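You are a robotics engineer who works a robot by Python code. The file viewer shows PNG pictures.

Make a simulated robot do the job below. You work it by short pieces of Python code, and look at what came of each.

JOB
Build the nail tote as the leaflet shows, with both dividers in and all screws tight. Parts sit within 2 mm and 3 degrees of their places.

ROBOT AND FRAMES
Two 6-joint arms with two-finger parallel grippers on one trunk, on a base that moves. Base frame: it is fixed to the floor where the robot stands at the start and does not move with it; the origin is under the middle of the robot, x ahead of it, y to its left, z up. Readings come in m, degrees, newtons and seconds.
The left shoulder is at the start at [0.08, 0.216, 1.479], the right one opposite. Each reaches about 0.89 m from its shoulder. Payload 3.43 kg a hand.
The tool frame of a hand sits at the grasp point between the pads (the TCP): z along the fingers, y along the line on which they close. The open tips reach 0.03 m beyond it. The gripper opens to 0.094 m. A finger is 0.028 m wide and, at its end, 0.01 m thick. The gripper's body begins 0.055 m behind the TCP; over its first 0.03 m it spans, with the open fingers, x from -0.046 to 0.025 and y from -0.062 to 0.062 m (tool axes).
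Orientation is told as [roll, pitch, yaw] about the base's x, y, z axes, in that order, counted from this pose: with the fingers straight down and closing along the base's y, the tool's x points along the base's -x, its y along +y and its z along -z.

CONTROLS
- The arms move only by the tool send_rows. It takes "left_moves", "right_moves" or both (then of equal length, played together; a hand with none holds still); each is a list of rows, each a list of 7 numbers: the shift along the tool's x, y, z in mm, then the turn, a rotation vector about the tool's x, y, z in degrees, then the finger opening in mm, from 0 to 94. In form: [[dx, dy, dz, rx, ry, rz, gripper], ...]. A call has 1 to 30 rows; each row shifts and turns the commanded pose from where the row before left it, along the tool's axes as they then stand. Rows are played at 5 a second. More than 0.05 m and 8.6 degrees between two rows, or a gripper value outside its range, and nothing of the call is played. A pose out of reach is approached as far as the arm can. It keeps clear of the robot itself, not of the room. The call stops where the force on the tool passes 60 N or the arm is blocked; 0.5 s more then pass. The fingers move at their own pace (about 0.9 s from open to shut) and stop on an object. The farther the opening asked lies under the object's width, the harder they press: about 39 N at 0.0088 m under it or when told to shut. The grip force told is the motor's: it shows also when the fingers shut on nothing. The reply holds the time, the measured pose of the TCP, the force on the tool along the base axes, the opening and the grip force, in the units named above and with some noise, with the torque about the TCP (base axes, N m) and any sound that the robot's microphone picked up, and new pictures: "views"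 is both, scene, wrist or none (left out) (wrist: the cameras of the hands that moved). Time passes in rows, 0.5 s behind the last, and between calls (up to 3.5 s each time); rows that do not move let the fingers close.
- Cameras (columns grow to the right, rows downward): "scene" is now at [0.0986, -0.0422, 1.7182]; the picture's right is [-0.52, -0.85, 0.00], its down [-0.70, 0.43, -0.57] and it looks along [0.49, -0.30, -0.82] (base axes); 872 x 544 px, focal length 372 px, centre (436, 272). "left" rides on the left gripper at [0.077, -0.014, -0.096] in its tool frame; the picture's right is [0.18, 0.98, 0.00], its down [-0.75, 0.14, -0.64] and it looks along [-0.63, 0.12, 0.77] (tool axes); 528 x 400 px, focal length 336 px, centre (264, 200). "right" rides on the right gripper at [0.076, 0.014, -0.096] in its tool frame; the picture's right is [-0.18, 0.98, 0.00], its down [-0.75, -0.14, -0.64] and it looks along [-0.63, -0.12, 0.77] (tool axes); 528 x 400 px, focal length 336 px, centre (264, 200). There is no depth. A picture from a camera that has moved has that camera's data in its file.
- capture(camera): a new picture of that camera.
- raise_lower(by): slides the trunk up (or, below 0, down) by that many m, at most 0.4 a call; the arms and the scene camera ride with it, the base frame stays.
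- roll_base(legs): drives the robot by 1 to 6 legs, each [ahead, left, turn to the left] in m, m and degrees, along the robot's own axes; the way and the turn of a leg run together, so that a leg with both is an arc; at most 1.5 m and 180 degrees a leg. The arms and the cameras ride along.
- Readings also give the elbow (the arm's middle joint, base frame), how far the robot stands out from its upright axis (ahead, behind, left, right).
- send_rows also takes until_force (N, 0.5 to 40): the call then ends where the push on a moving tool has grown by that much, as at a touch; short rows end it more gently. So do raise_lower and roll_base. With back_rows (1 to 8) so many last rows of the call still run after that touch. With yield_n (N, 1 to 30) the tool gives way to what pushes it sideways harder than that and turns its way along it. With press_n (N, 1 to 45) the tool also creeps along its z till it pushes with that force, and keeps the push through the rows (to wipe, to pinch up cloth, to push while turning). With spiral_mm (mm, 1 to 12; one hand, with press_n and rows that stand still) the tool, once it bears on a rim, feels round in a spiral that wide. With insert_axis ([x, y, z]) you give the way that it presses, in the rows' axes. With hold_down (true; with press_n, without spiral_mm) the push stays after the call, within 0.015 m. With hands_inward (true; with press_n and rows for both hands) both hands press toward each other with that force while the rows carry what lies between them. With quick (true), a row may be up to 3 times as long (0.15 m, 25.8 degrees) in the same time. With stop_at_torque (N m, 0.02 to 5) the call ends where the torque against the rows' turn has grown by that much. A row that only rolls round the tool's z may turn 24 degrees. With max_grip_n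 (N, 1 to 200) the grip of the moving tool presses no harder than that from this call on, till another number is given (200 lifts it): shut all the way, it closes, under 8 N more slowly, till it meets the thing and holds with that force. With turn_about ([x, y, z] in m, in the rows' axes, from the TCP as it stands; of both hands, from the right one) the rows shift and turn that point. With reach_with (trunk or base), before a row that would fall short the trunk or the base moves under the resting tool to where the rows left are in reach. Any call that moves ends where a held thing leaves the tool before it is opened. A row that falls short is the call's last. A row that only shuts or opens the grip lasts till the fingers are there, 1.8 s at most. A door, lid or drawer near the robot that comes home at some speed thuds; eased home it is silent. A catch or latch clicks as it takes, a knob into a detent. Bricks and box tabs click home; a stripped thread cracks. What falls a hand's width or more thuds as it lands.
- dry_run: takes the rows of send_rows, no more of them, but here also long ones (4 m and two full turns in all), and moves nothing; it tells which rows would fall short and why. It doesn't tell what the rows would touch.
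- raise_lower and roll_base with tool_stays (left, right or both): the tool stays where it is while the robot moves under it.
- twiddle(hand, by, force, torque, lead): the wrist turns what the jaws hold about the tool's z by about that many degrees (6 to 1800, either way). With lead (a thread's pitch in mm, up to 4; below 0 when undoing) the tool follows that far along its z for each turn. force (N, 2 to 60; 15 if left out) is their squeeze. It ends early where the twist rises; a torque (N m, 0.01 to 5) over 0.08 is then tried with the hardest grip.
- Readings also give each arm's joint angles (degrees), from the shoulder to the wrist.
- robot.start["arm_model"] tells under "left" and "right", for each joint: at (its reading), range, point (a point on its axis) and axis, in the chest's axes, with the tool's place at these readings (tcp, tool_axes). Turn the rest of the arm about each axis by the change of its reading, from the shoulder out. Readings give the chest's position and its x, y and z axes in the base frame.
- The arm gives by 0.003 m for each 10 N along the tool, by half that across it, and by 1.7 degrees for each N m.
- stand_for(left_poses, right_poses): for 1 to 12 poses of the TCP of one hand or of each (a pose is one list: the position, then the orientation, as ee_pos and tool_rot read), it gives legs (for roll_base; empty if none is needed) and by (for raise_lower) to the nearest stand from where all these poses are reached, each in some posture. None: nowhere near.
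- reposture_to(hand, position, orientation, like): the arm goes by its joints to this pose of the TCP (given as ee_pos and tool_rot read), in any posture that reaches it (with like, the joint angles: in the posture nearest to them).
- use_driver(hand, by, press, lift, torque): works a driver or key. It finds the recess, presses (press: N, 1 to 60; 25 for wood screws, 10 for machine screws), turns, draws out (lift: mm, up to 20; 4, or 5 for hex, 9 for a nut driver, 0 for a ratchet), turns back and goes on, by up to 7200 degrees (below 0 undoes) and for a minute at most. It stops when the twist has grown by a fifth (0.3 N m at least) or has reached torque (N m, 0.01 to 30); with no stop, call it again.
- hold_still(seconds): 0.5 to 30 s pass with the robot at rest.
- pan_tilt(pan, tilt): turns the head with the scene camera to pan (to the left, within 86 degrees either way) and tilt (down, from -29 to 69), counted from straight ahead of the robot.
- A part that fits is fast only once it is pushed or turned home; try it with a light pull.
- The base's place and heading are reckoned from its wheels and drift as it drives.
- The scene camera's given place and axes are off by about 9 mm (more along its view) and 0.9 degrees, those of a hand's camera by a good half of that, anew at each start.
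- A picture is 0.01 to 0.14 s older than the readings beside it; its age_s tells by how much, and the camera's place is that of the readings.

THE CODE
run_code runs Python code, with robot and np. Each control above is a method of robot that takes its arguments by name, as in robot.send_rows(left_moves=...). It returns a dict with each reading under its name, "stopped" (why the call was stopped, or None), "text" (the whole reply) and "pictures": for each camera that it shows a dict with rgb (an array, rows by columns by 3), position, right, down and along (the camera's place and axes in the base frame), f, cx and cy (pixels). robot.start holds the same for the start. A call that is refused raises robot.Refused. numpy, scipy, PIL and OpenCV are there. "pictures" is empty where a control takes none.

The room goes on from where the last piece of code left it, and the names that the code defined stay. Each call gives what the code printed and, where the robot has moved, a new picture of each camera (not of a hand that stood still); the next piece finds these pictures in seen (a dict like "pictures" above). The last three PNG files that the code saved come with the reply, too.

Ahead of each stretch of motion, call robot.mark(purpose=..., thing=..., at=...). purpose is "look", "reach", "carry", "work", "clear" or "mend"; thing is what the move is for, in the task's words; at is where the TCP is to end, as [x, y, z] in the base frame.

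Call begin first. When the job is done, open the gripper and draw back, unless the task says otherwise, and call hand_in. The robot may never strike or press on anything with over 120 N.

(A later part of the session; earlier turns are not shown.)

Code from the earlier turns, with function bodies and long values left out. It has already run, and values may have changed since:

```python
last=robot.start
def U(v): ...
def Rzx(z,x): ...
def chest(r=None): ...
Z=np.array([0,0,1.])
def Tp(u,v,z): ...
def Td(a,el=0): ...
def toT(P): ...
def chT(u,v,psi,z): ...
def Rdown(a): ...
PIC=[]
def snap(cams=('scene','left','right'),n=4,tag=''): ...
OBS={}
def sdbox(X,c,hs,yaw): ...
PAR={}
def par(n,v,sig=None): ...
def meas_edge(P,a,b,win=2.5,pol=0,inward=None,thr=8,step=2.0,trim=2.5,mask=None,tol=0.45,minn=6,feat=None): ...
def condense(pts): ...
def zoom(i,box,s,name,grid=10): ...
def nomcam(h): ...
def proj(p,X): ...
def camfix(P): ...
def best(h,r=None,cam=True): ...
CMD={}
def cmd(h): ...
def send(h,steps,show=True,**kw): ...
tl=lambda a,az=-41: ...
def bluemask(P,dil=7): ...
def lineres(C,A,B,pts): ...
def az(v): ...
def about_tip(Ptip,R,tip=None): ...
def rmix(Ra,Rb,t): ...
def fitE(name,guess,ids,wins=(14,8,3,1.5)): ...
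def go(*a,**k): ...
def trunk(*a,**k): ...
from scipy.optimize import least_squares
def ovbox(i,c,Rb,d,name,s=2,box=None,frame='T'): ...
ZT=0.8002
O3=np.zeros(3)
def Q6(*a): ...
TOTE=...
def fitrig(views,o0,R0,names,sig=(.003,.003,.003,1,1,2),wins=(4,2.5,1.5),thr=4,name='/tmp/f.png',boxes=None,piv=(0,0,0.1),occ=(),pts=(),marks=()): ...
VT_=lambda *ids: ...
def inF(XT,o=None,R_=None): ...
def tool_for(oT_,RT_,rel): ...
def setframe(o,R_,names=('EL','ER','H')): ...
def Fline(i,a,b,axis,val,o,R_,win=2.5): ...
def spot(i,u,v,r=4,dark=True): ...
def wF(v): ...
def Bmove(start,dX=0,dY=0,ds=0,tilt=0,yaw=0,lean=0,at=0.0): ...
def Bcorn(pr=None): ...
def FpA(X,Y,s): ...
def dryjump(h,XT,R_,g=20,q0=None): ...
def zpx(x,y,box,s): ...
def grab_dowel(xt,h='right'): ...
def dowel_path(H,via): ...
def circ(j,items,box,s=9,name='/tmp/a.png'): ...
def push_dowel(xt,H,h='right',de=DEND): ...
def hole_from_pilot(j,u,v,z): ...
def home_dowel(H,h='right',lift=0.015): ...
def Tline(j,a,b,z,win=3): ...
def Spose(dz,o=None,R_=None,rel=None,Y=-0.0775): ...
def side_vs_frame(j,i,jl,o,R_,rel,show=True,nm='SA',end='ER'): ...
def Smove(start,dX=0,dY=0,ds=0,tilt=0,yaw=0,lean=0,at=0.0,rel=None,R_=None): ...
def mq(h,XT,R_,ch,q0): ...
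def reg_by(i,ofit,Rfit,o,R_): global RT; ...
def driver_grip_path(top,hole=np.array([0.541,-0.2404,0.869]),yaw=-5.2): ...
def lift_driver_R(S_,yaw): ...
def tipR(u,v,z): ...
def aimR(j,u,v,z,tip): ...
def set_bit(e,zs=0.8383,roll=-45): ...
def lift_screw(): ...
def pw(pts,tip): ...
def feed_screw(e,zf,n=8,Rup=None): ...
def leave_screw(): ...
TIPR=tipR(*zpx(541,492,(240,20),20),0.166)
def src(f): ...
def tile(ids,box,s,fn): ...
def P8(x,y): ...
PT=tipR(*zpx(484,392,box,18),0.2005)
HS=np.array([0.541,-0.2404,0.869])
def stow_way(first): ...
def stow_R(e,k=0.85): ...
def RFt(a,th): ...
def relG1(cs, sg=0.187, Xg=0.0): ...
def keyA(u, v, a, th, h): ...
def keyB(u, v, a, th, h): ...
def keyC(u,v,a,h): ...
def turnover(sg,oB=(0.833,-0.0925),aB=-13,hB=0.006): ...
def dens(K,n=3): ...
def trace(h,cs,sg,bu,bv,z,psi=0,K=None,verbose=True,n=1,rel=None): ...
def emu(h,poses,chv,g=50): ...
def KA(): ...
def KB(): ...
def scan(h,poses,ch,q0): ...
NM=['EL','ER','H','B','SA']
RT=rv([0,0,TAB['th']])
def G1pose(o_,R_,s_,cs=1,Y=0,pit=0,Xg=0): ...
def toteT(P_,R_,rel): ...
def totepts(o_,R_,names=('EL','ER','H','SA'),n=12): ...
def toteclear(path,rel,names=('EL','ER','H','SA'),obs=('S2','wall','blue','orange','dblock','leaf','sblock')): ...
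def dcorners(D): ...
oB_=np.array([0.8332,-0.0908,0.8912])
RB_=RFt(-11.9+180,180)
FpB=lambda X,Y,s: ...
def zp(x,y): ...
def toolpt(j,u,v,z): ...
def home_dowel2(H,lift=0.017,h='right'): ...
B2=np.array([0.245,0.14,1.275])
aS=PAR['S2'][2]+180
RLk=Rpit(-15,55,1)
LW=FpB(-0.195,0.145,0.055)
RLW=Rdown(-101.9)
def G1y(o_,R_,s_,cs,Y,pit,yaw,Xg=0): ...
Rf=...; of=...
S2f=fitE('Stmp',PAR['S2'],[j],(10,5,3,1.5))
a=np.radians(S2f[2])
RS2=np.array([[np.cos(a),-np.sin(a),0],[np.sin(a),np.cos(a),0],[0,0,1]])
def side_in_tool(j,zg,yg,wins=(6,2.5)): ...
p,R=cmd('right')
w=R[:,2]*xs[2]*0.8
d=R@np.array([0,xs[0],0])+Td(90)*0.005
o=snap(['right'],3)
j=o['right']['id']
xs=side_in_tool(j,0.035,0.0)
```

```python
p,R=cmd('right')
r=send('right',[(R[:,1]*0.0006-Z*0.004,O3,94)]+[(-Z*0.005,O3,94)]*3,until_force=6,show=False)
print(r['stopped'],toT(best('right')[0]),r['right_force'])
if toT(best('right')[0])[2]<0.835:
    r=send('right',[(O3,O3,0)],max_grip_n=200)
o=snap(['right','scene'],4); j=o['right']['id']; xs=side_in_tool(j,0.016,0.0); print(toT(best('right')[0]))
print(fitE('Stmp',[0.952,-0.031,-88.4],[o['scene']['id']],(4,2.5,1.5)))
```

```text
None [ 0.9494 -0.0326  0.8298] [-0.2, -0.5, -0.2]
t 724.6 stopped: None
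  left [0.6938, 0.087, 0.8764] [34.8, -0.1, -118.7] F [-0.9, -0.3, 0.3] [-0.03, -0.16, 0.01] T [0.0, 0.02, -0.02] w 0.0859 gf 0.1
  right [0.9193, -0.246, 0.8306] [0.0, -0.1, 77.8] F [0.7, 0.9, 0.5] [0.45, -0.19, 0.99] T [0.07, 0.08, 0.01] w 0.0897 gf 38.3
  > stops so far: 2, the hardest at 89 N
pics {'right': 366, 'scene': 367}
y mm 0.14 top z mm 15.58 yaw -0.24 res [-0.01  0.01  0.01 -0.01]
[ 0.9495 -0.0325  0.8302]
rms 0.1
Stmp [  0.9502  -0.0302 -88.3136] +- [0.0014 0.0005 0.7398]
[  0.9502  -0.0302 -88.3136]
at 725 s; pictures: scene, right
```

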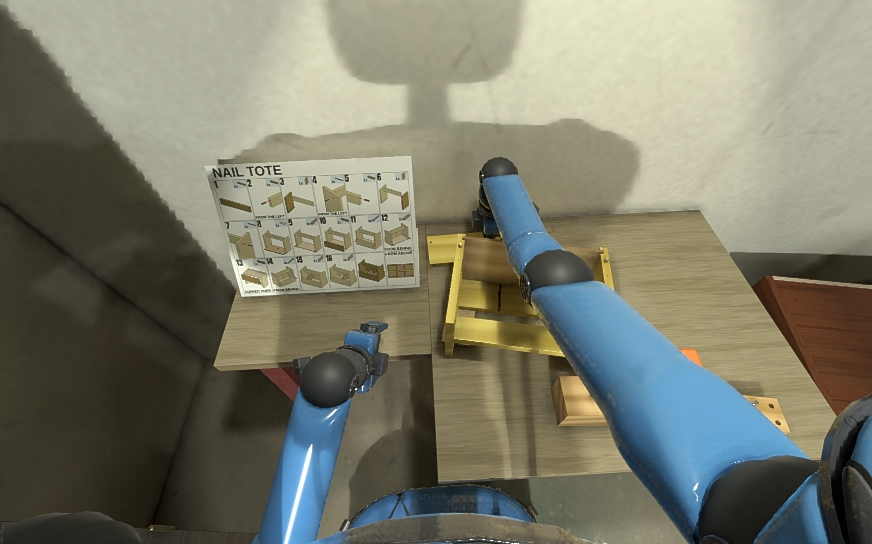

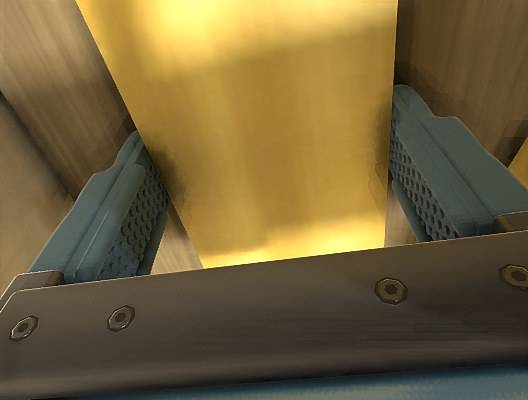

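```python
relS2=(np.array([-0.0018,0.0001,0.0229]),np.array([[-1,0,0],[0,0,-1],[0,-1,0.]]).T)
print(relS2[1],np.linalg.det(relS2[1]))
OBS.pop('S2',None)
def SposeB(dz,o=None,R_=None): 
    o=oB_ if o is None else o; R_=RB_ if R_ is None else R_
    return tool_for(o+R_@np.array([0,0.0775+dz,0.045]),R_,relS2)
robot.mark(purpose='carry',thing='second side',at=list(map(float,SposeB(0)[0])))
r=trunk(1.50-toT(chest()[0])[2])
o=snap(['scene','right'],4); i=o['scene']['id']; xs=side_in_tool(o['right']['id'],0.016,0.0)
of,Rf=fitrig(VT_(i),oB_,RB_,NM,sig=(.005,.0007,.005,.1,1.0,.1),wins=(5,2.5,1.5),name=None)
Pf,Rfin=SposeB(0.015); print(toT(Pf),az(-Rfin[:,0]))
W=[(Tp(0.90,-0.045,1.05),Rdown(aS-14),0),(Tp(0.85,-0.06,1.043),Rdown(aS-52),0),(Tp(0.82,-0.07,1.035),Rdown(aS-110),0),(Tp(0.795,-0.08,1.026),Rdown(aS-172),0),(Pf+Z*0.006,Rdown(aS-191),0),(Pf,Rfin,0)]
WL=[(Tp(0.75,0.18,1.075),rmix(RLk,RLW,0.6),86),(Tp(*LW),RLW,86)]
p=go(right=W,left=WL,dry=True,speed=0.9,blend=0.5,delay={'left':14})
for P_,R_,g in p['right'][::2]:
    X=np.array([toT(P_+R_@(relS2[0]+np.array([x,y,0.0075]))) for x in np.linspace(-.15,.15,13) for y in (-.045,.045)]); print(X[:,2].min().round(3),{n:int(1000*sdbox(X,*OBS[n]).min()) for n in ('wall','leaf','blue','orange') if sdbox(X,*OBS[n]).min()<0.06},end='; ')
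```

```text
[[-1.  0.  0.]
 [ 0.  0. -1.]
 [ 0. -1.  0.]] 1.0
t 727.9 stopped: None
  left [0.6958, 0.0872, 1.1001] [34.8, -0.1, -118.7] F [-0.3, -0.6, 0.3]  T [-0.01, -0.02, 0.02] w 0.0859 gf 0.1
  right [0.9197, -0.2482, 1.0544] [-0.1, -0.1, 77.8] F [-1.2, -0.1, -1.8]  T [-0.01, 0.02, 0.0] w 0.0897 gf 38.9
  > stops so far: 2, the hardest at 89 N
chest [0.2412 0.1336 1.4991]
pics {'scene': 368, 'right': 369}
y mm 0.15 top z mm 15.67 yaw -0.22 res [ 0.01 -0.01 -0.01  0.01]
edges [13] rms 0.41 shift mm/deg [-1.01 -0.03 -0.17  0.02 -0.02  0.01] +- [0.31 0.64 0.35 0.09 0.16 0.09]
[ 0.7894 -0.0797  1.0066] -101.90000000000002
left rows 28 min margin 10.2 max step 7.8 end [ -26.   34.    0.   66.   -0. -100.  -76.]
right rows 28 min margin 7.7 max step 12.6 end [  -0.   19.    0.   86.   -0. -104.  102.]
  near: {'leaf': (-0.001, 'finger', 24)}
  near: {'f_B': (0.022, 'finger', 27)}
every row is in reach
1.022 {'wall': 58, 'leaf': 22}; 1.019 {'leaf': 28}; 1.016 {'wall': 53, 'leaf': 39}; 1.014 {'wall': 48, 'leaf': 59}; 1.011 {'wall': 45}; 1.009 {'wall': 48}; 1.007 {}; 1.005 {}; 1.003 {}; 1.001 {}; 0.999 {}; 0.997 {}; 0.993 {}; 0.982 {};
at 728 s; pictures: scene, right, left
```

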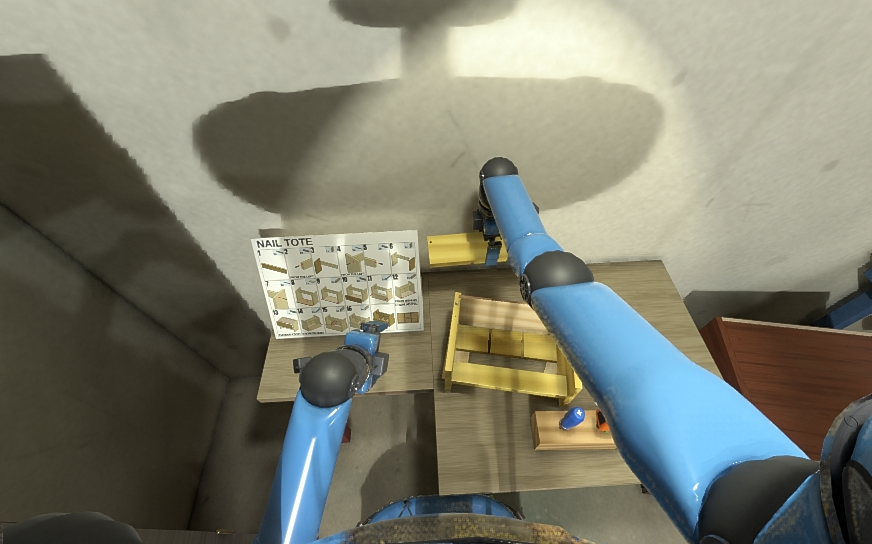

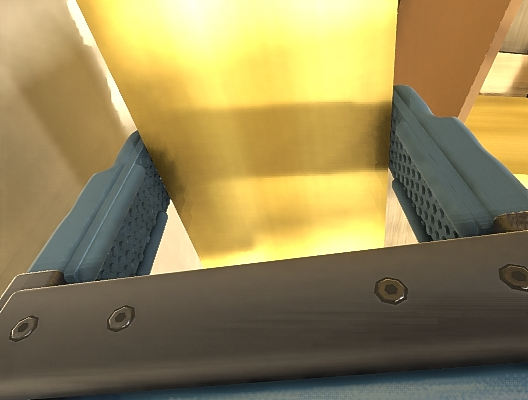

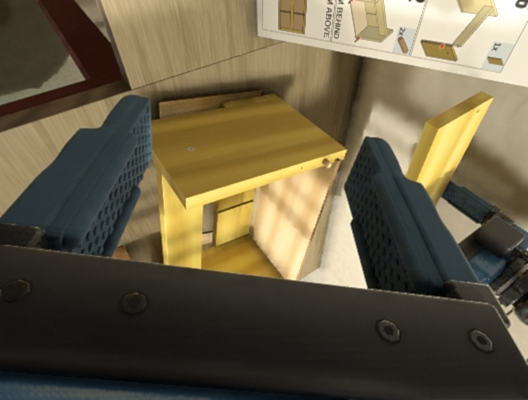

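```python
WL=[(Tp(0.745,0.165,1.08),rmix(RLk,RLW,0.6),86),(Tp(*LW),RLW,86)]
Pf,Rfin=SposeB(0.016); W[-1]=(Pf,Rfin,0); W[-2]=(Pf+Z*0.007,Rdown(aS-191),0)
r=go(right=W,left=WL,speed=0.9,blend=0.5,delay={'left':14},ignore=('leaf',),tail=1)
o=snap(['scene','left','right'],5); i,jl,jr=[o[c]['id'] for c in ('scene','left','right')]
zoom(jl,(120,60,420,280),4,'/tmp/a.png',False)
```

```text
left rows 28 min margin 9.6 max step 8.0 end [ -26.   34.    0.   66.   -0. -100.  -76.]
right rows 28 min margin 7.7 max step 12.6 end [  -0.   19.    0.   86.   -0. -105.  102.]
  near: {'f_B': (0.022, 'finger', 27)}
t 734.8 stopped: None
  left [0.8278, -0.0754, 1.0381] [0.2, -0.1, -115.7] F [-0.1, 0.6, 0.0]  T [0.02, 0.04, 0.02] w 0.0859 gf 0.0
  right [0.7538, -0.255, 1.0081] [0.1, 0.1, -115.1] F [0.4, 0.4, -2.0]  T [0.01, -0.02, -0.02] w 0.0897 gf 38.8
  > stops so far: 2, the hardest at 89 N
   left T [0.8205 0.1128 1.0374] err mm [1.2 1.2 1.2] deg 0.29
   right T [ 0.79   -0.0796  1.0078] err mm [0.5 0.  0.2] deg 0.58
pics {'scene': 370, 'left': 371, 'right': 372}
at 735 s; pictures: scene, right, left, a.png
```

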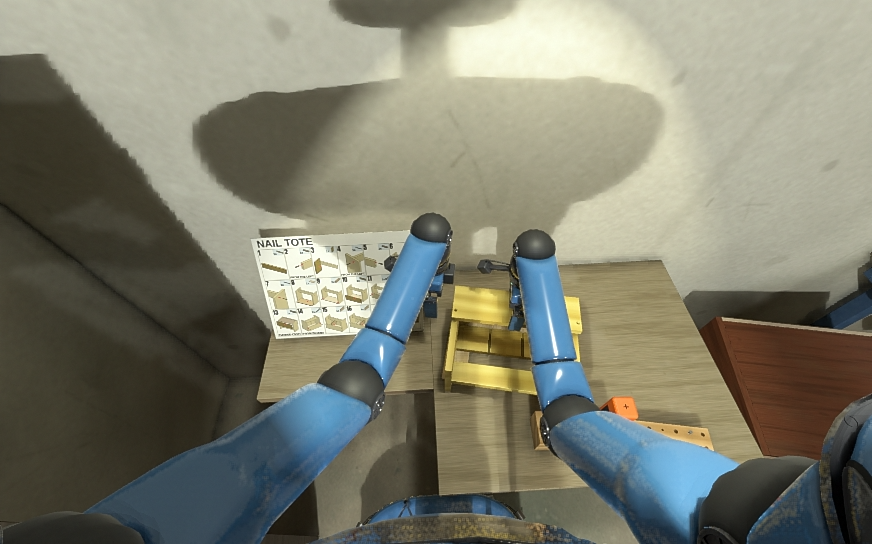

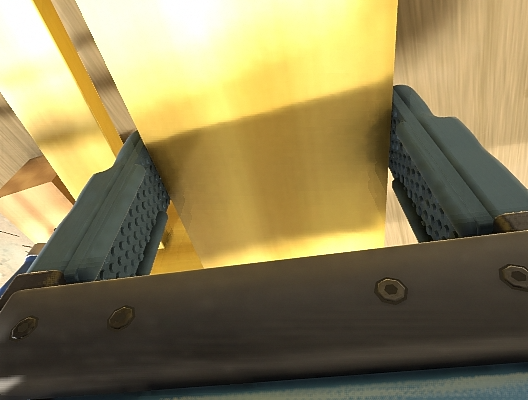

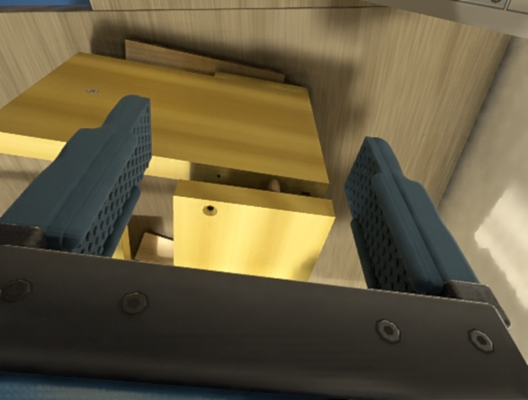

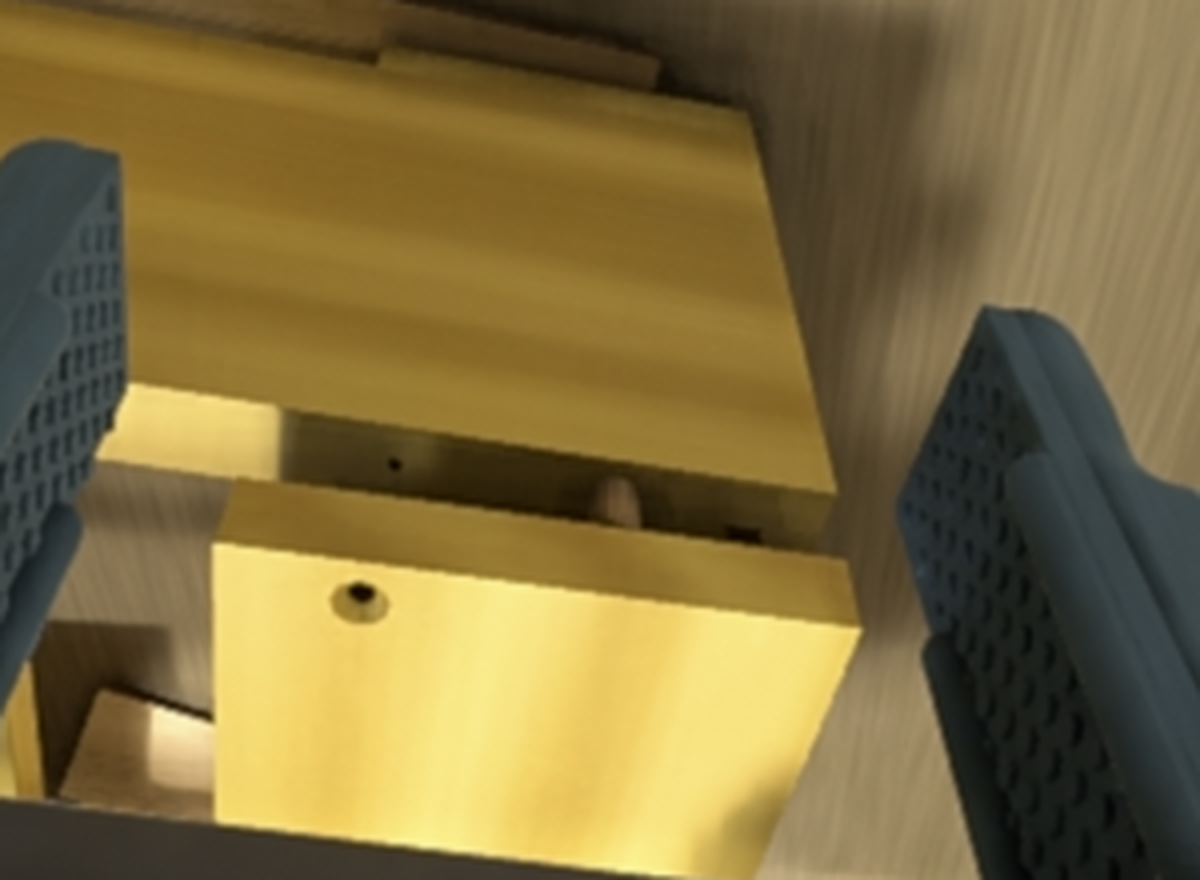

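```python
def sideB(i,jl,jr,show=True):
    o,R_=oB_,RB_; nm='SB'
    p,R=best('right'); c0=toT(p+R@relS2[0]); R0=RT.T@R@relS2[1]; os_=c0-R0@TOTE[nm][0]
    TOTE['_S']=(TOTE[nm][0]+R_.T@(os_-o),TOTE[nm][1])
    def off(o1,R1,o2,R2): return [((inF(o1+R1@[x,0.07,0.0337],o2,R2)-[x,0.07,0.0337])*1000).round(1) for x in (-0.1425,0.1425)]
    print('arm (left end, right end):',off(os_,R0,o,R_))
    oh,Rh=fitrig(VT_(jl),o,R_,['ER','SA'],occ=('_S','H','B'),sig=(.002,.0005,.002,.15,.3,.15),piv=(-0.1425,0.07,0.05),name='/tmp/g.png' if show else None,boxes=[(0,30,400,290)])
    o1,R1=fitrig(VT_(jl),os_,R0,[nm],sig=(.002,.001,.002,.3,.5,.3),piv=(-0.1425,0.07,0.05),name='/tmp/f.png' if show else None,boxes=[(130,130,380,300)])
    print('left cam:',off(o1,R1,oh,Rh))
    o3,R3=fitrig(VT_(i),o,R_,['ER','EL','H','SA'],occ=('_S','B'),sig=(.003,.0004,.003,.1,.5,.1),piv=(0,0.07,0.05),name=None,wins=(3,1.5))
    o2,R2=fitrig(VT_(i),os_,R0,[nm],sig=(.003,.0007,.003,.2,.5,.2),piv=(0,0.07,0.05),name='/tmp/h.png' if show else None,boxes=[(430,270,600,410)],wins=(3,1.5))
    print('scene:',off(o2,R2,o3,R3))
    o4,R4=fitrig(VT_(jr),o,R_,['H','EL','SA'],occ=('_S','B'),sig=(.002,.0005,.002,.1,.5,.1),piv=(0,0.07,0.05),name=None)
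    o5,R5=fitrig(VT_(jr),os_,R0,[nm],sig=(.0002,.001,.002,.2,.5,.2),piv=(0,0.07,0.05),name=None)
    print('right cam:',off(o5,R5,o4,R4))
    return oh,Rh,o1,R1
res=sideB(i,jl,jr)
```

```text
arm (left end, right end): [array([-0.4, 16.6,  0.7]), array([-0.5, 15.8, -1.9])]
edges [6] rms 0.44 shift mm/deg [-1.67 -0.58 -1.09  0.13 -0.07 -0.05] +- [0.25 0.31 0.27 0.11 0.1  0.08]
edges [6] rms 0.32 shift mm/deg [-1.46  0.13 -0.26 -0.02  0.26 -0.01] +- [0.25 0.27 0.1  0.24 0.22 0.27]
left cam: [array([-0.3, 17.3,  1.5]), array([-0.4, 16.7, -2.7])]
edges [10] rms 0.53 shift mm/deg [-1.19  0.05 -0.03  0.    0.08 -0.01] +- [0.49 0.39 0.37 0.09 0.22 0.1 ]
edges [5] rms 0.31 shift mm/deg [-0.3   0.19 -0.68  0.    0.32  0.06] +- [0.49 0.67 0.61 0.2  0.27 0.19]
scene: [array([ 0.4, 16.6,  0.7]), array([ 0.4, 16.1, -3.1])]
edges [3] rms 1.80 shift mm/deg [ 0.   -0.39  1.38  0.04  0.05 -0.  ] +- [2.   0.46 0.4  0.09 0.23 0.1 ]
edges [2] rms 0.19 shift mm/deg [ 0.   -0.11  0.46  0.    0.25 -0.06] +- [0.2  0.16 0.07 0.2  0.1  0.16]
right cam: [array([-0.5, 17. ,  0.3]), array([-0.5, 16. , -3.3])]
at 735 s; pictures: g.png, f.png, h.png
```

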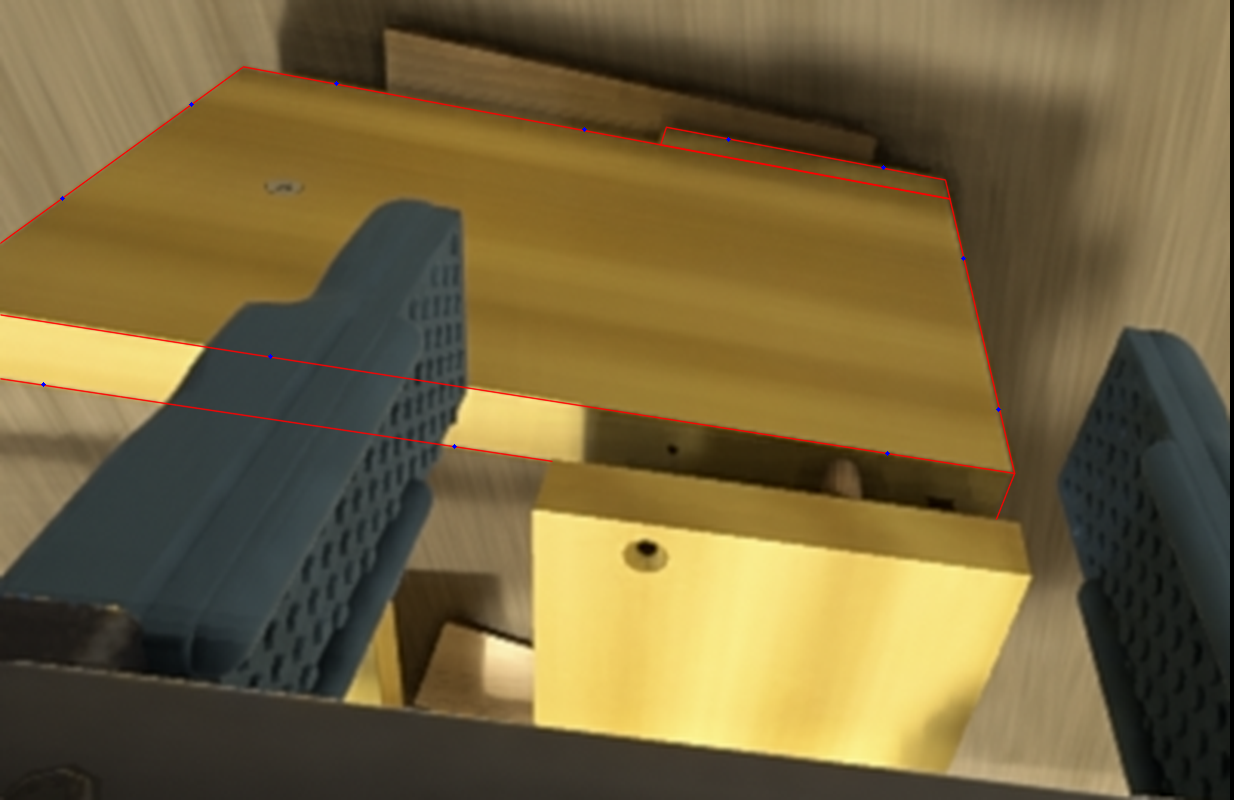

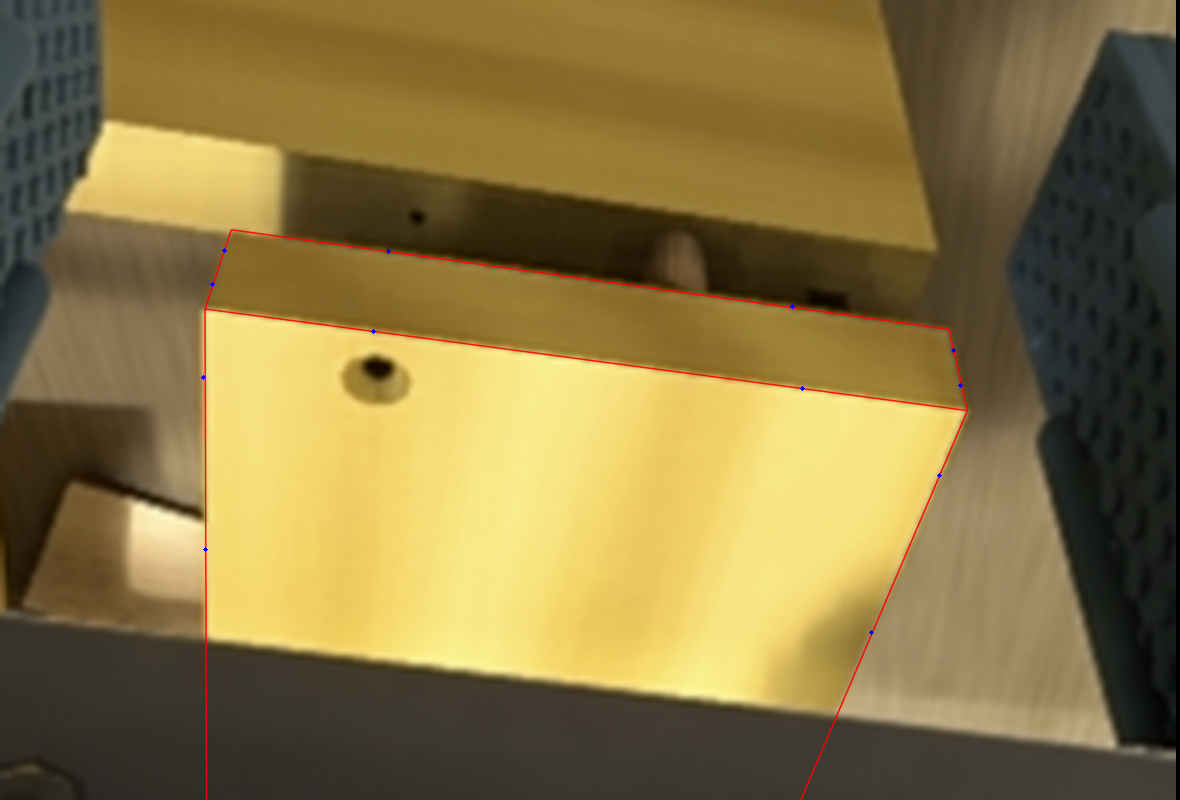

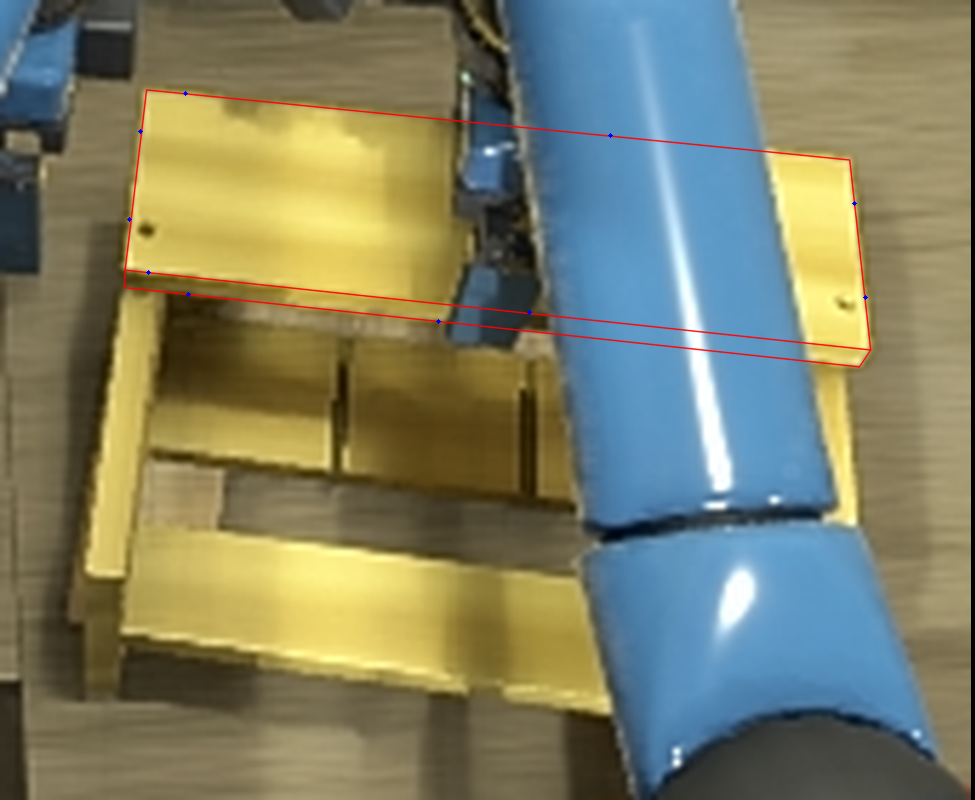

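```python
sW=RT@RB_[:,2]; xW=RT@RB_[:,0]
r=send('right',[(sW*0.0007-Z*0.002,-Z*0.8,0),(-Z*0.002,O3,0),(O3,O3,0)],show=False)
o=snap(['scene','left','right'],5); i,jl,jr=[o[c]['id'] for c in ('scene','left','right')]
res=sideB(i,jl,jr,show=False); zoom(jl,(160,150,350,240),6,'/tmp/a.png',False)
```

```text
pics {'scene': 373, 'left': 374, 'right': 375}
arm (left end, right end): [array([-1.2, 14. , -0.6]), array([-1.2, 13.3,  1.7])]
edges [6] rms 0.42 shift mm/deg [-0.08 -0.01 -1.39  0.07 -0.07 -0.13] +- [0.25 0.31 0.27 0.11 0.1  0.08]
edges [6] rms 0.27 shift mm/deg [ 0.22  0.63 -0.38 -0.03  0.27 -0.02] +- [0.25 0.28 0.1  0.24 0.21 0.27]
left cam: [array([-1. , 14.6,  0.4]), array([-1. , 14.5,  1. ])]
edges [10] rms 0.52 shift mm/deg [-1.25  0.04 -0.2  -0.01  0.18 -0.  ] +- [0.49 0.39 0.37 0.09 0.21 0.1 ]
edges [5] rms 0.23 shift mm/deg [ 0.01  0.12 -0.26 -0.    0.26  0.04] +- [0.48 0.66 0.62 0.2  0.27 0.19]
scene: [array([ 0.1, 13.9, -0.5]), array([ 0.1, 13.5,  1.4])]
edges [4] rms 1.70 shift mm/deg [-1.2  -0.55  0.95  0.07 -0.06 -0.02] +- [0.87 0.45 0.4  0.09 0.21 0.1 ]
edges [2] rms 0.15 shift mm/deg [-0.   -0.35 -0.31  0.    0.26 -0.04] +- [0.2  0.16 0.07 0.2  0.1  0.16]
right cam: [array([-0.1, 14.2, -1.1]), array([-0.1, 13.4, -0.4])]
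at 736 s; pictures: scene, right, a.png
```

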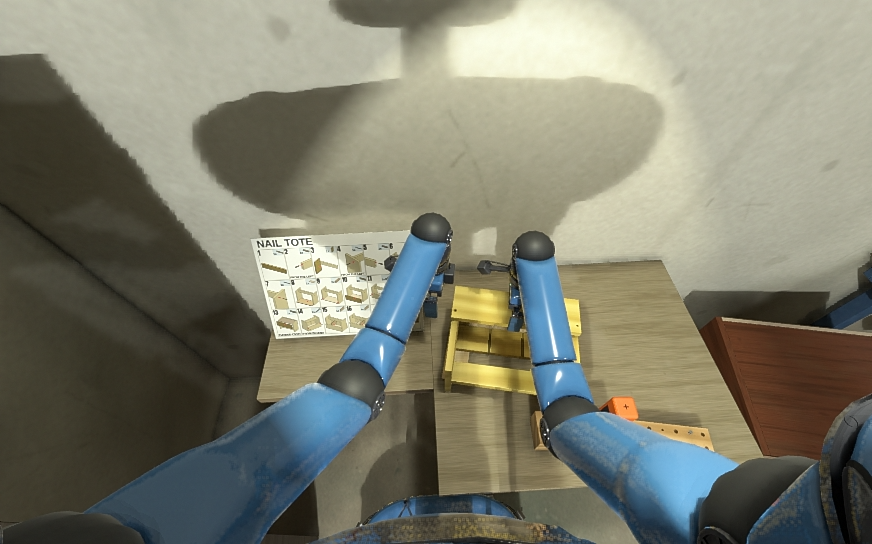

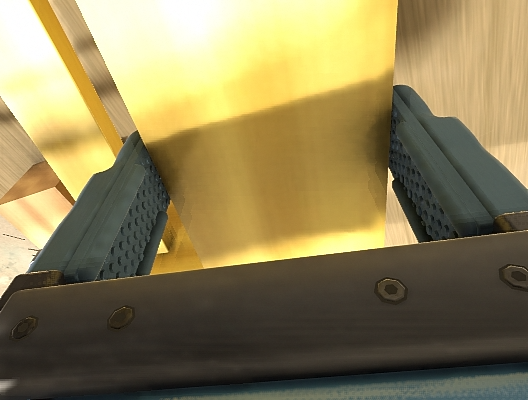

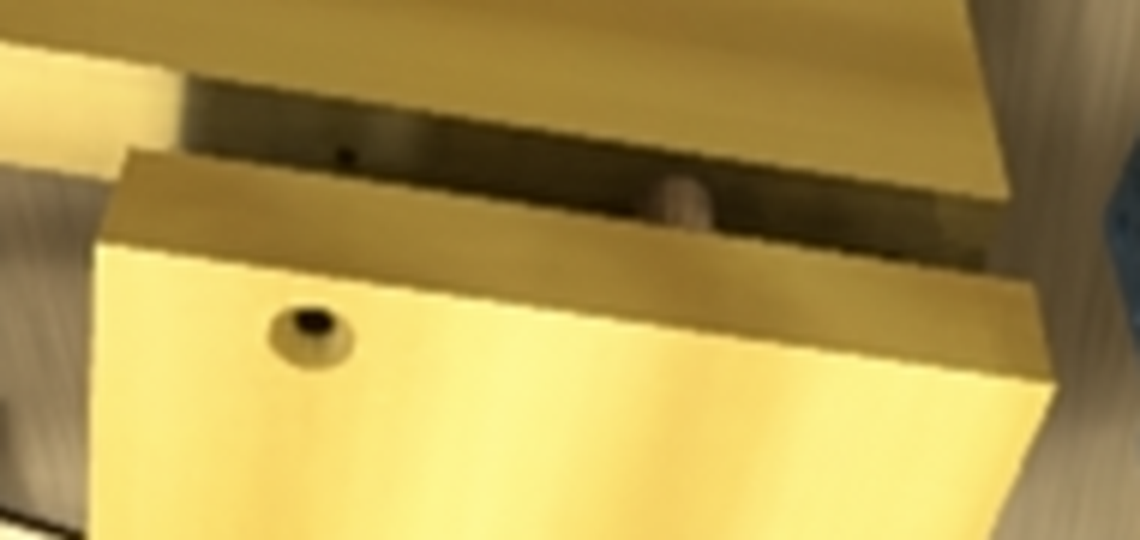

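```python
robot.mark(purpose='work',thing='second side',at=list(map(float,SposeB(0)[0])))
r=send('right',[(xW*0.0006-sW*0.0005-Z*0.0015,Z*0.08,0)]+[(-Z*0.0015,O3,0)]*3+[(-Z*0.002,O3,0)]*7,until_force=18)
o=snap(['scene','left','right'],4); i,jl,jr=[o[c]['id'] for c in ('scene','left','right')]
xs=side_in_tool(jr,0.016,0.0)
res=sideB(i,jl,jr,show=False); zoom(jl,(160,140,350,230),6,'/tmp/a.png',False)
```

```text
t 738.7 stopped: stopped in row 11 (right hand): the force on the tool changed by as much as was asked; the commanded pose now lies on the row's line, as far along as the tool got
  left [0.828, -0.0757, 1.038] [0.2, -0.1, -115.7] F [-0.7, -1.1, 0.2]  T [0.01, 0.05, 0.03] w 0.0859 gf 0.1
  right [0.7536, -0.2545, 0.9942] [0.2, 0.0, -116.0] F [0.4, -0.4, 0.4]  T [0.06, 0.07, 0.06] w 0.0897 gf 39.2
  > stops so far: 2, the hardest at 89 N
  > stopped in row 11 (right hand): the force on the tool changed by as much as was asked; the commanded pose now lies on the row's line, as far along as the tool got
pics {'scene': 376, 'left': 377, 'right': 378}
y mm 0.10 top z mm 15.58 yaw -0.21 res [-0.01  0.01  0.01 -0.01]
arm (left end, right end): [array([-0.2,  2.8, -1.2]), array([-0.2,  2.5,  0.5])]
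edges [6] rms 0.42 shift mm/deg [ 0.33  0.04 -1.68  0.07 -0.09 -0.12] +- [0.25 0.31 0.27 0.11 0.1  0.08]
edges [6] rms 0.42 shift mm/deg [ 0.25  0.94 -0.28 -0.05  0.18 -0.03] +- [0.26 0.31 0.11 0.25 0.2  0.26]
left cam: [array([-0.3,  3.7,  0.2]), array([-0.3,  3.9,  0.6])]
edges [10] rms 0.55 shift mm/deg [-0.99  0.07 -0.58 -0.01  0.17 -0.01] +- [0.5  0.39 0.36 0.09 0.22 0.1 ]
edges [5] rms 0.33 shift mm/deg [ 0.03  0.19 -0.39  0.    0.26  0.05] +- [0.49 0.67 0.64 0.2  0.28 0.19]
scene: [array([ 0.8,  2.8, -0.8]), array([0.8, 2.8, 0.5])]
edges [4] rms 1.65 shift mm/deg [-1.16 -0.54 -0.04  0.05 -0.04 -0.02] +- [0.9  0.44 0.4  0.09 0.22 0.1 ]
edges [2] rms 0.14 shift mm/deg [-0.   -0.35 -0.03  0.    0.22 -0.04] +- [0.2  0.15 0.07 0.2  0.1  0.16]
right cam: [array([ 0.9,  3.1, -0.5]), array([ 0.9,  2.7, -0.1])]
at 739 s; pictures: scene, right, a.png
```

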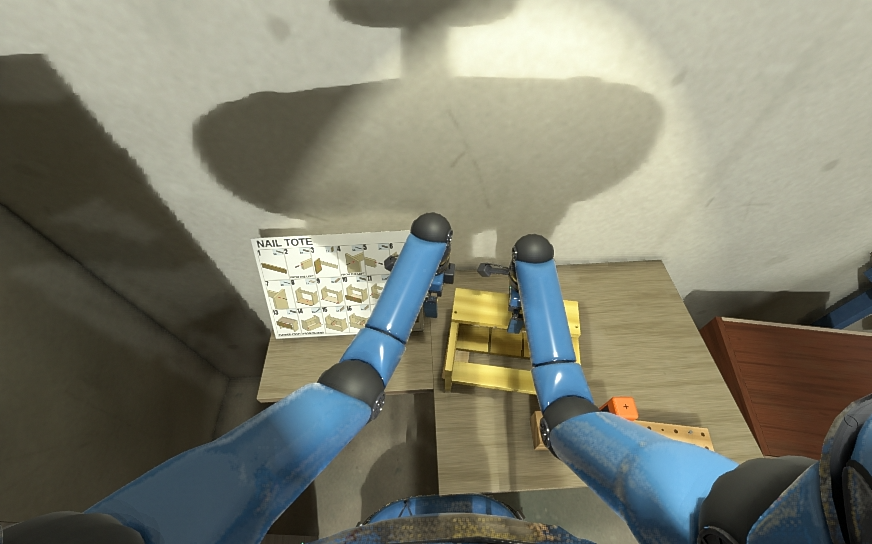

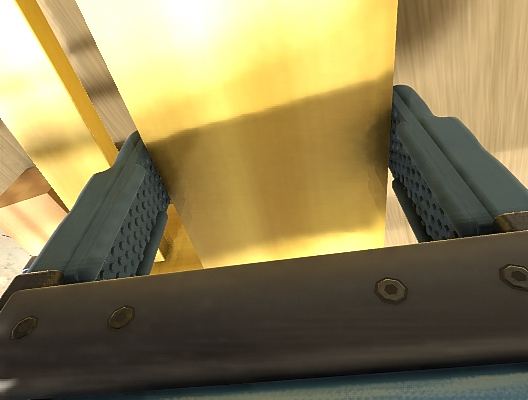

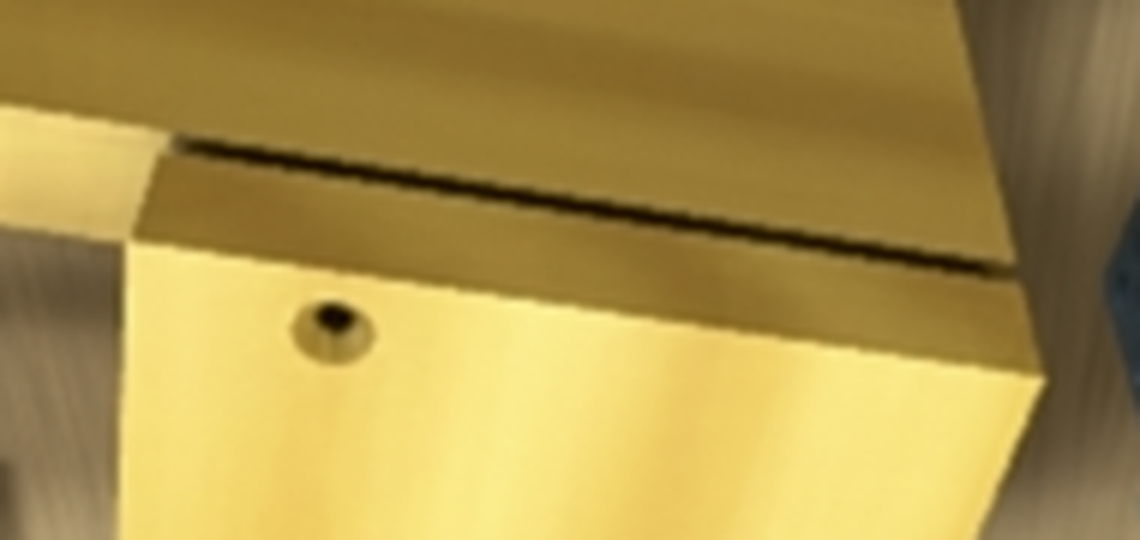

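```python
for k in range(3):
    r=send('right',[(O3,O3,0)]*(10 if k==0 else 3),press_n=44,show=False); p,R=best('right')
    print(r['t'],(toT(p)[2]-0.9612)*1000,r['right_force'],r['right_wrist_torque'],r.get('heard'),r['stopped'])
    if r['stopped'] or r['right_force'][2]>36: break
o=snap(['scene','left','right'],4); i,jl,jr=[o[c]['id'] for c in ('scene','left','right')]
xs=side_in_tool(jr,0.010,0.0,wins=(14,6,2.5))
zoom(jl,(160,140,350,230),6,'/tmp/a.png',False); zoom(i,(430,270,600,410),6,'/tmp/b.png',False)
```

```text
740.9 19.871178293005777 [-3.7, -0.2, 37.8] [0.05, 0.27, 0.24] None None
pics {'scene': 379, 'left': 380, 'right': 381}
y mm 0.07 top z mm 5.12 yaw 0.16 res [ 0.04 -0.05 -0.06  0.08]
at 741 s; pictures: scene, right, left, a.png, b.png
```

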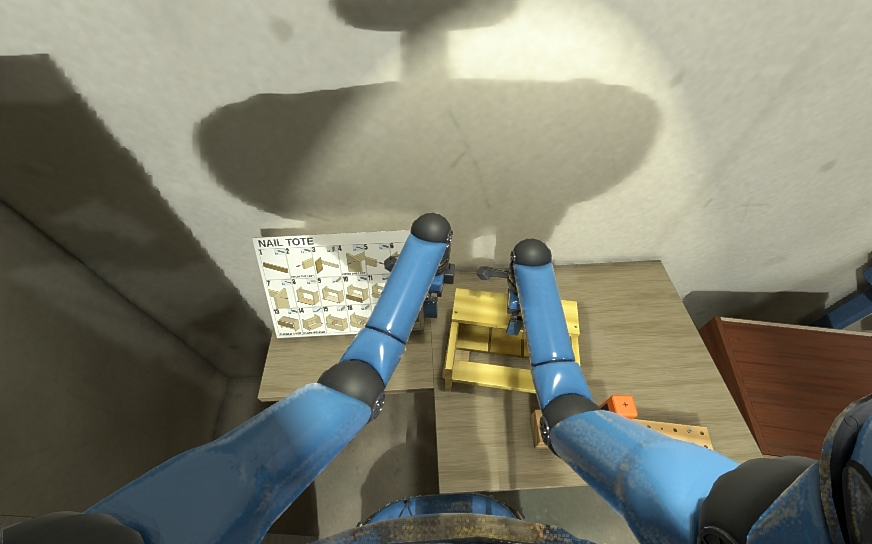

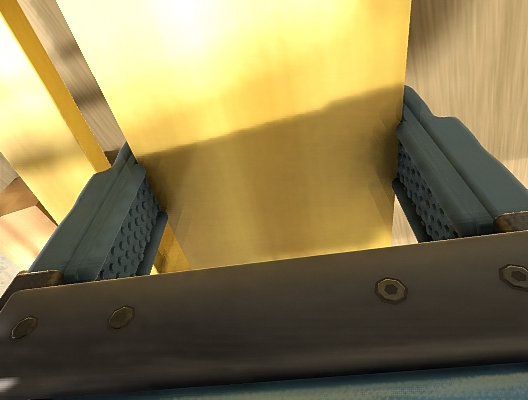

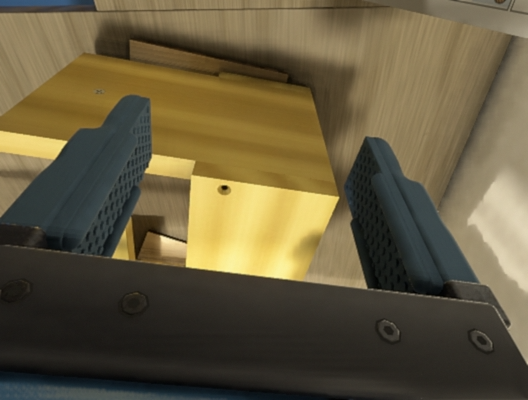

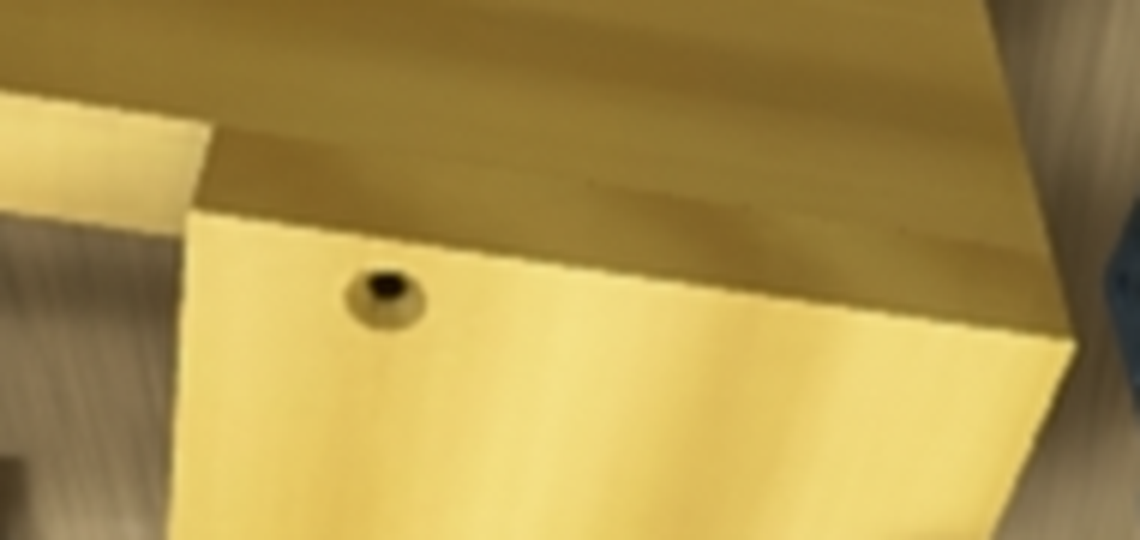

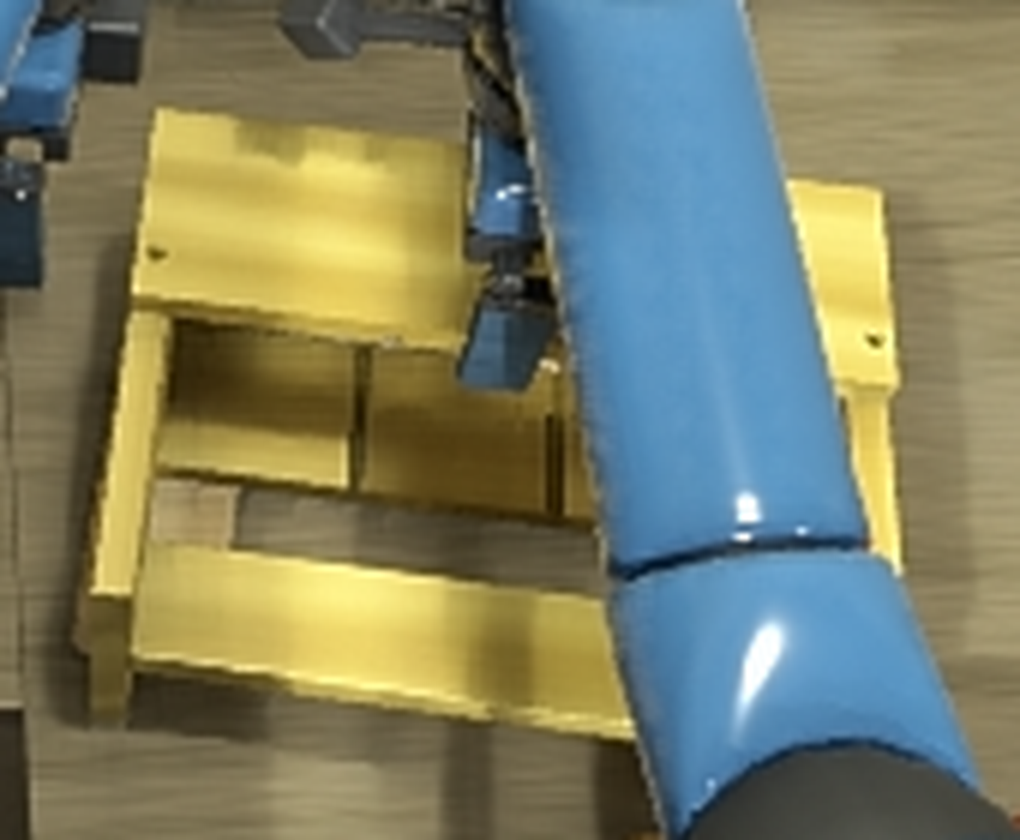

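```python
NM=['EL','ER','H','B','SA','SB']; setframe(oB_,RB_,NM)
SL=FpB(-0.1425,0.085,0.069); SR=FpB(0.1425,0.085,0.069); print(SL,SR)
SC=[np.array([0.5173,-0.4651,0.8383]),np.array([0.4879,-0.4591,0.8383])]
def Rend(tilt,cam=1):   # closing along the frame's X, leaning toward the robot; cam=+1 camera above
    z_=-Z*np.cos(np.radians(tilt))-RT@RB_[:,2]*np.sin(np.radians(tilt)); x_=U(np.cross(RT@RB_[:,0],z_)); x_=x_*np.sign(x_[2])*cam; return Rzx(z_,x_)
qR=np.array([0,40,0,60,0,-100,0.]); qL=np.array([-30,30,0,60,0,-60,0.])
for bu in (0.05,0.065,0.08):
  for bv in (0.12,0.15,0.18):
    ch=chT(bu,bv,0,1.503)
    f=lambda t,R_,tip: (about_tip(Tp(*t),R_,tip),R_)
    print(bu,bv,'R',scan('right',[f(SR+[0,0,d],Rdown(-10),PT) for d in (0.02,-0.04)],ch,qR),'L',scan('right',[f(SL+[0,0,d],Rdown(-10),PT) for d in (0.02,-0.04)],ch,qR),
      'blk',scan('right',[f(s_+[0,0,d],Rdown(-10),TIPR) for s_ in SC for d in (0.045,0)],ch,qR),'stand',scan('right',[f(HS+[0,0,0.012],tl(5,-28)@Rdown(-5),TIPR),f(HS-[0,0,0.065],Rdown(-5),TIPR)],ch,qR),
      'hold',[scan('left',[(Tp(*FpB(-0.1425,0.068,0.175)),Rend(t,c))],ch,qL if c<0 else qL+[0,0,0,0,0,0,160]) for t in (30,40) for c in (1,-1)])
```

```text
[0.7951 0.0629 0.9762] [ 0.7363 -0.216   0.9762]
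0.05 0.12 R (2, 53) L None blk (7, 65) stand (5, 86) hold [(9, 57), (58, 57), (13, 61), (68, 61)]
0.05 0.15 R (4, 50) L None blk (10, 58) stand (6, 84) hold [(13, 51), (60, 51), (18, 56), (69, 56)]
0.05 0.18 R (5, 46) L None blk (13, 49) stand (6, 81) hold [(17, 44), (62, 44), (23, 50), (70, 50)]
0.065 0.12 R (0, 59) L None blk (6, 69) stand (4, 89) hold [(10, 61), (56, 61), (14, 65), (67, 65)]
0.065 0.15 R (1, 57) L None blk (9, 62) stand (5, 87) hold [(13, 56), (58, 56), (18, 61), (67, 61)]
0.065 0.18 R (2, 53) L (13, 25) blk (11, 53) stand (6, 84) hold [(17, 50), (60, 50), (23, 55), (68, 55)]
0.08 0.12 R (-2, 65) L (12, 29) blk (5, 72) stand (4, 92) hold [(10, 66), (55, 66), (14, 69), (65, 69)]
0.08 0.15 R (-1, 62) L (10, 35) blk (8, 65) stand (4, 90) hold [(14, 61), (56, 61), (19, 65), (66, 65)]
0.08 0.18 R (0, 59) L (8, 39) blk (10, 57) stand (5, 87) hold [(18, 55), (57, 55), (23, 59), (67, 59)]
at 741 s; pictures: none, as the robot has not moved
```

```python
robot.mark(purpose='clear',thing='second side',at=list(map(float,best('right')[0]+Z*0.06)))
r=send('right',[(Z*0.017,O3,0),(O3,O3,94)],show=False); CMD.clear(); print(r['right_force'],r['right_grip_width'],toT(best('right')[0]))
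B3=np.array([0.062,0.195,1.499]); dB=B3-toT(chest()[0]); print(dB)
ch=chT(B3[0],B3[1],0,1.503); f=lambda t,R_,tip: (about_tip(Tp(*t),R_,tip),R_)
for du in (-0.008,0,0.008):
    ch=chT(B3[0]+du,B3[1],0,1.50); print(du,'R',scan('right',[f(SR+[0,0,d],Rdown(-10),PT) for d in (0.01,-0.04)],ch,qR),'L',scan('right',[f(SL+[0,0,d],Rdown(-10),PT) for d in (0.01,-0.04)],ch,qR))
pR,RR=best('right'); pR=toT(pR)
RHv=tl(9,-25)@Rdown(-5); RPv=np.array([0.533,-0.236,1.072])
RLh=Rend(35,-1); LH=FpB(-0.1425,0.068,0.175); LPre=toT(Tp(*LH)-RLh[:,2]*0.075); print(LH,LPre)
WR=[(Tp(*pR)+Z*0.04,RR,94),(Tp(pR[0]-0.02,pR[1]-0.05,1.055),tl(2,-25)@Rdown(-85),86),(Tp(*(RPv-dB)),RHv,66)]
WL=[(Tp(*(LPre-dB+[0,0.012,0.01])),RLh,44)]
p=go(left=WL,right=WR,dry=True,speed=0.9,blend=0.4,ignore=('leaf',))
```

```text
[0.8, -0.6, 0.0] 0.094 [ 0.7895 -0.0791  0.9794]
[-0.1777  0.0606 -0.0019]
-0.008 R (7, 46) L None
0 R (5, 50) L (15, 25)
0.008 R (3, 54) L (12, 34)
[0.6913 0.0847 0.9592] [0.6493 0.0936 1.0206]
left rows 16 min margin 15.7 max step 8.1 end [-36.  21.   0.  80. -14. -69.  25.]
right rows 16 min margin 2.8 max step 9.3 end [  29.   13.    0.  106.    1. -110.  -24.]
  near: {'f_SB': (0.023, 'finger', 9)}
  near: {'f_B': (0.016, 'finger', 0), 'f_SB': (0.002, 'finger', 0)}
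every row is in reach
at 742 s; pictures: scene, right, left
```

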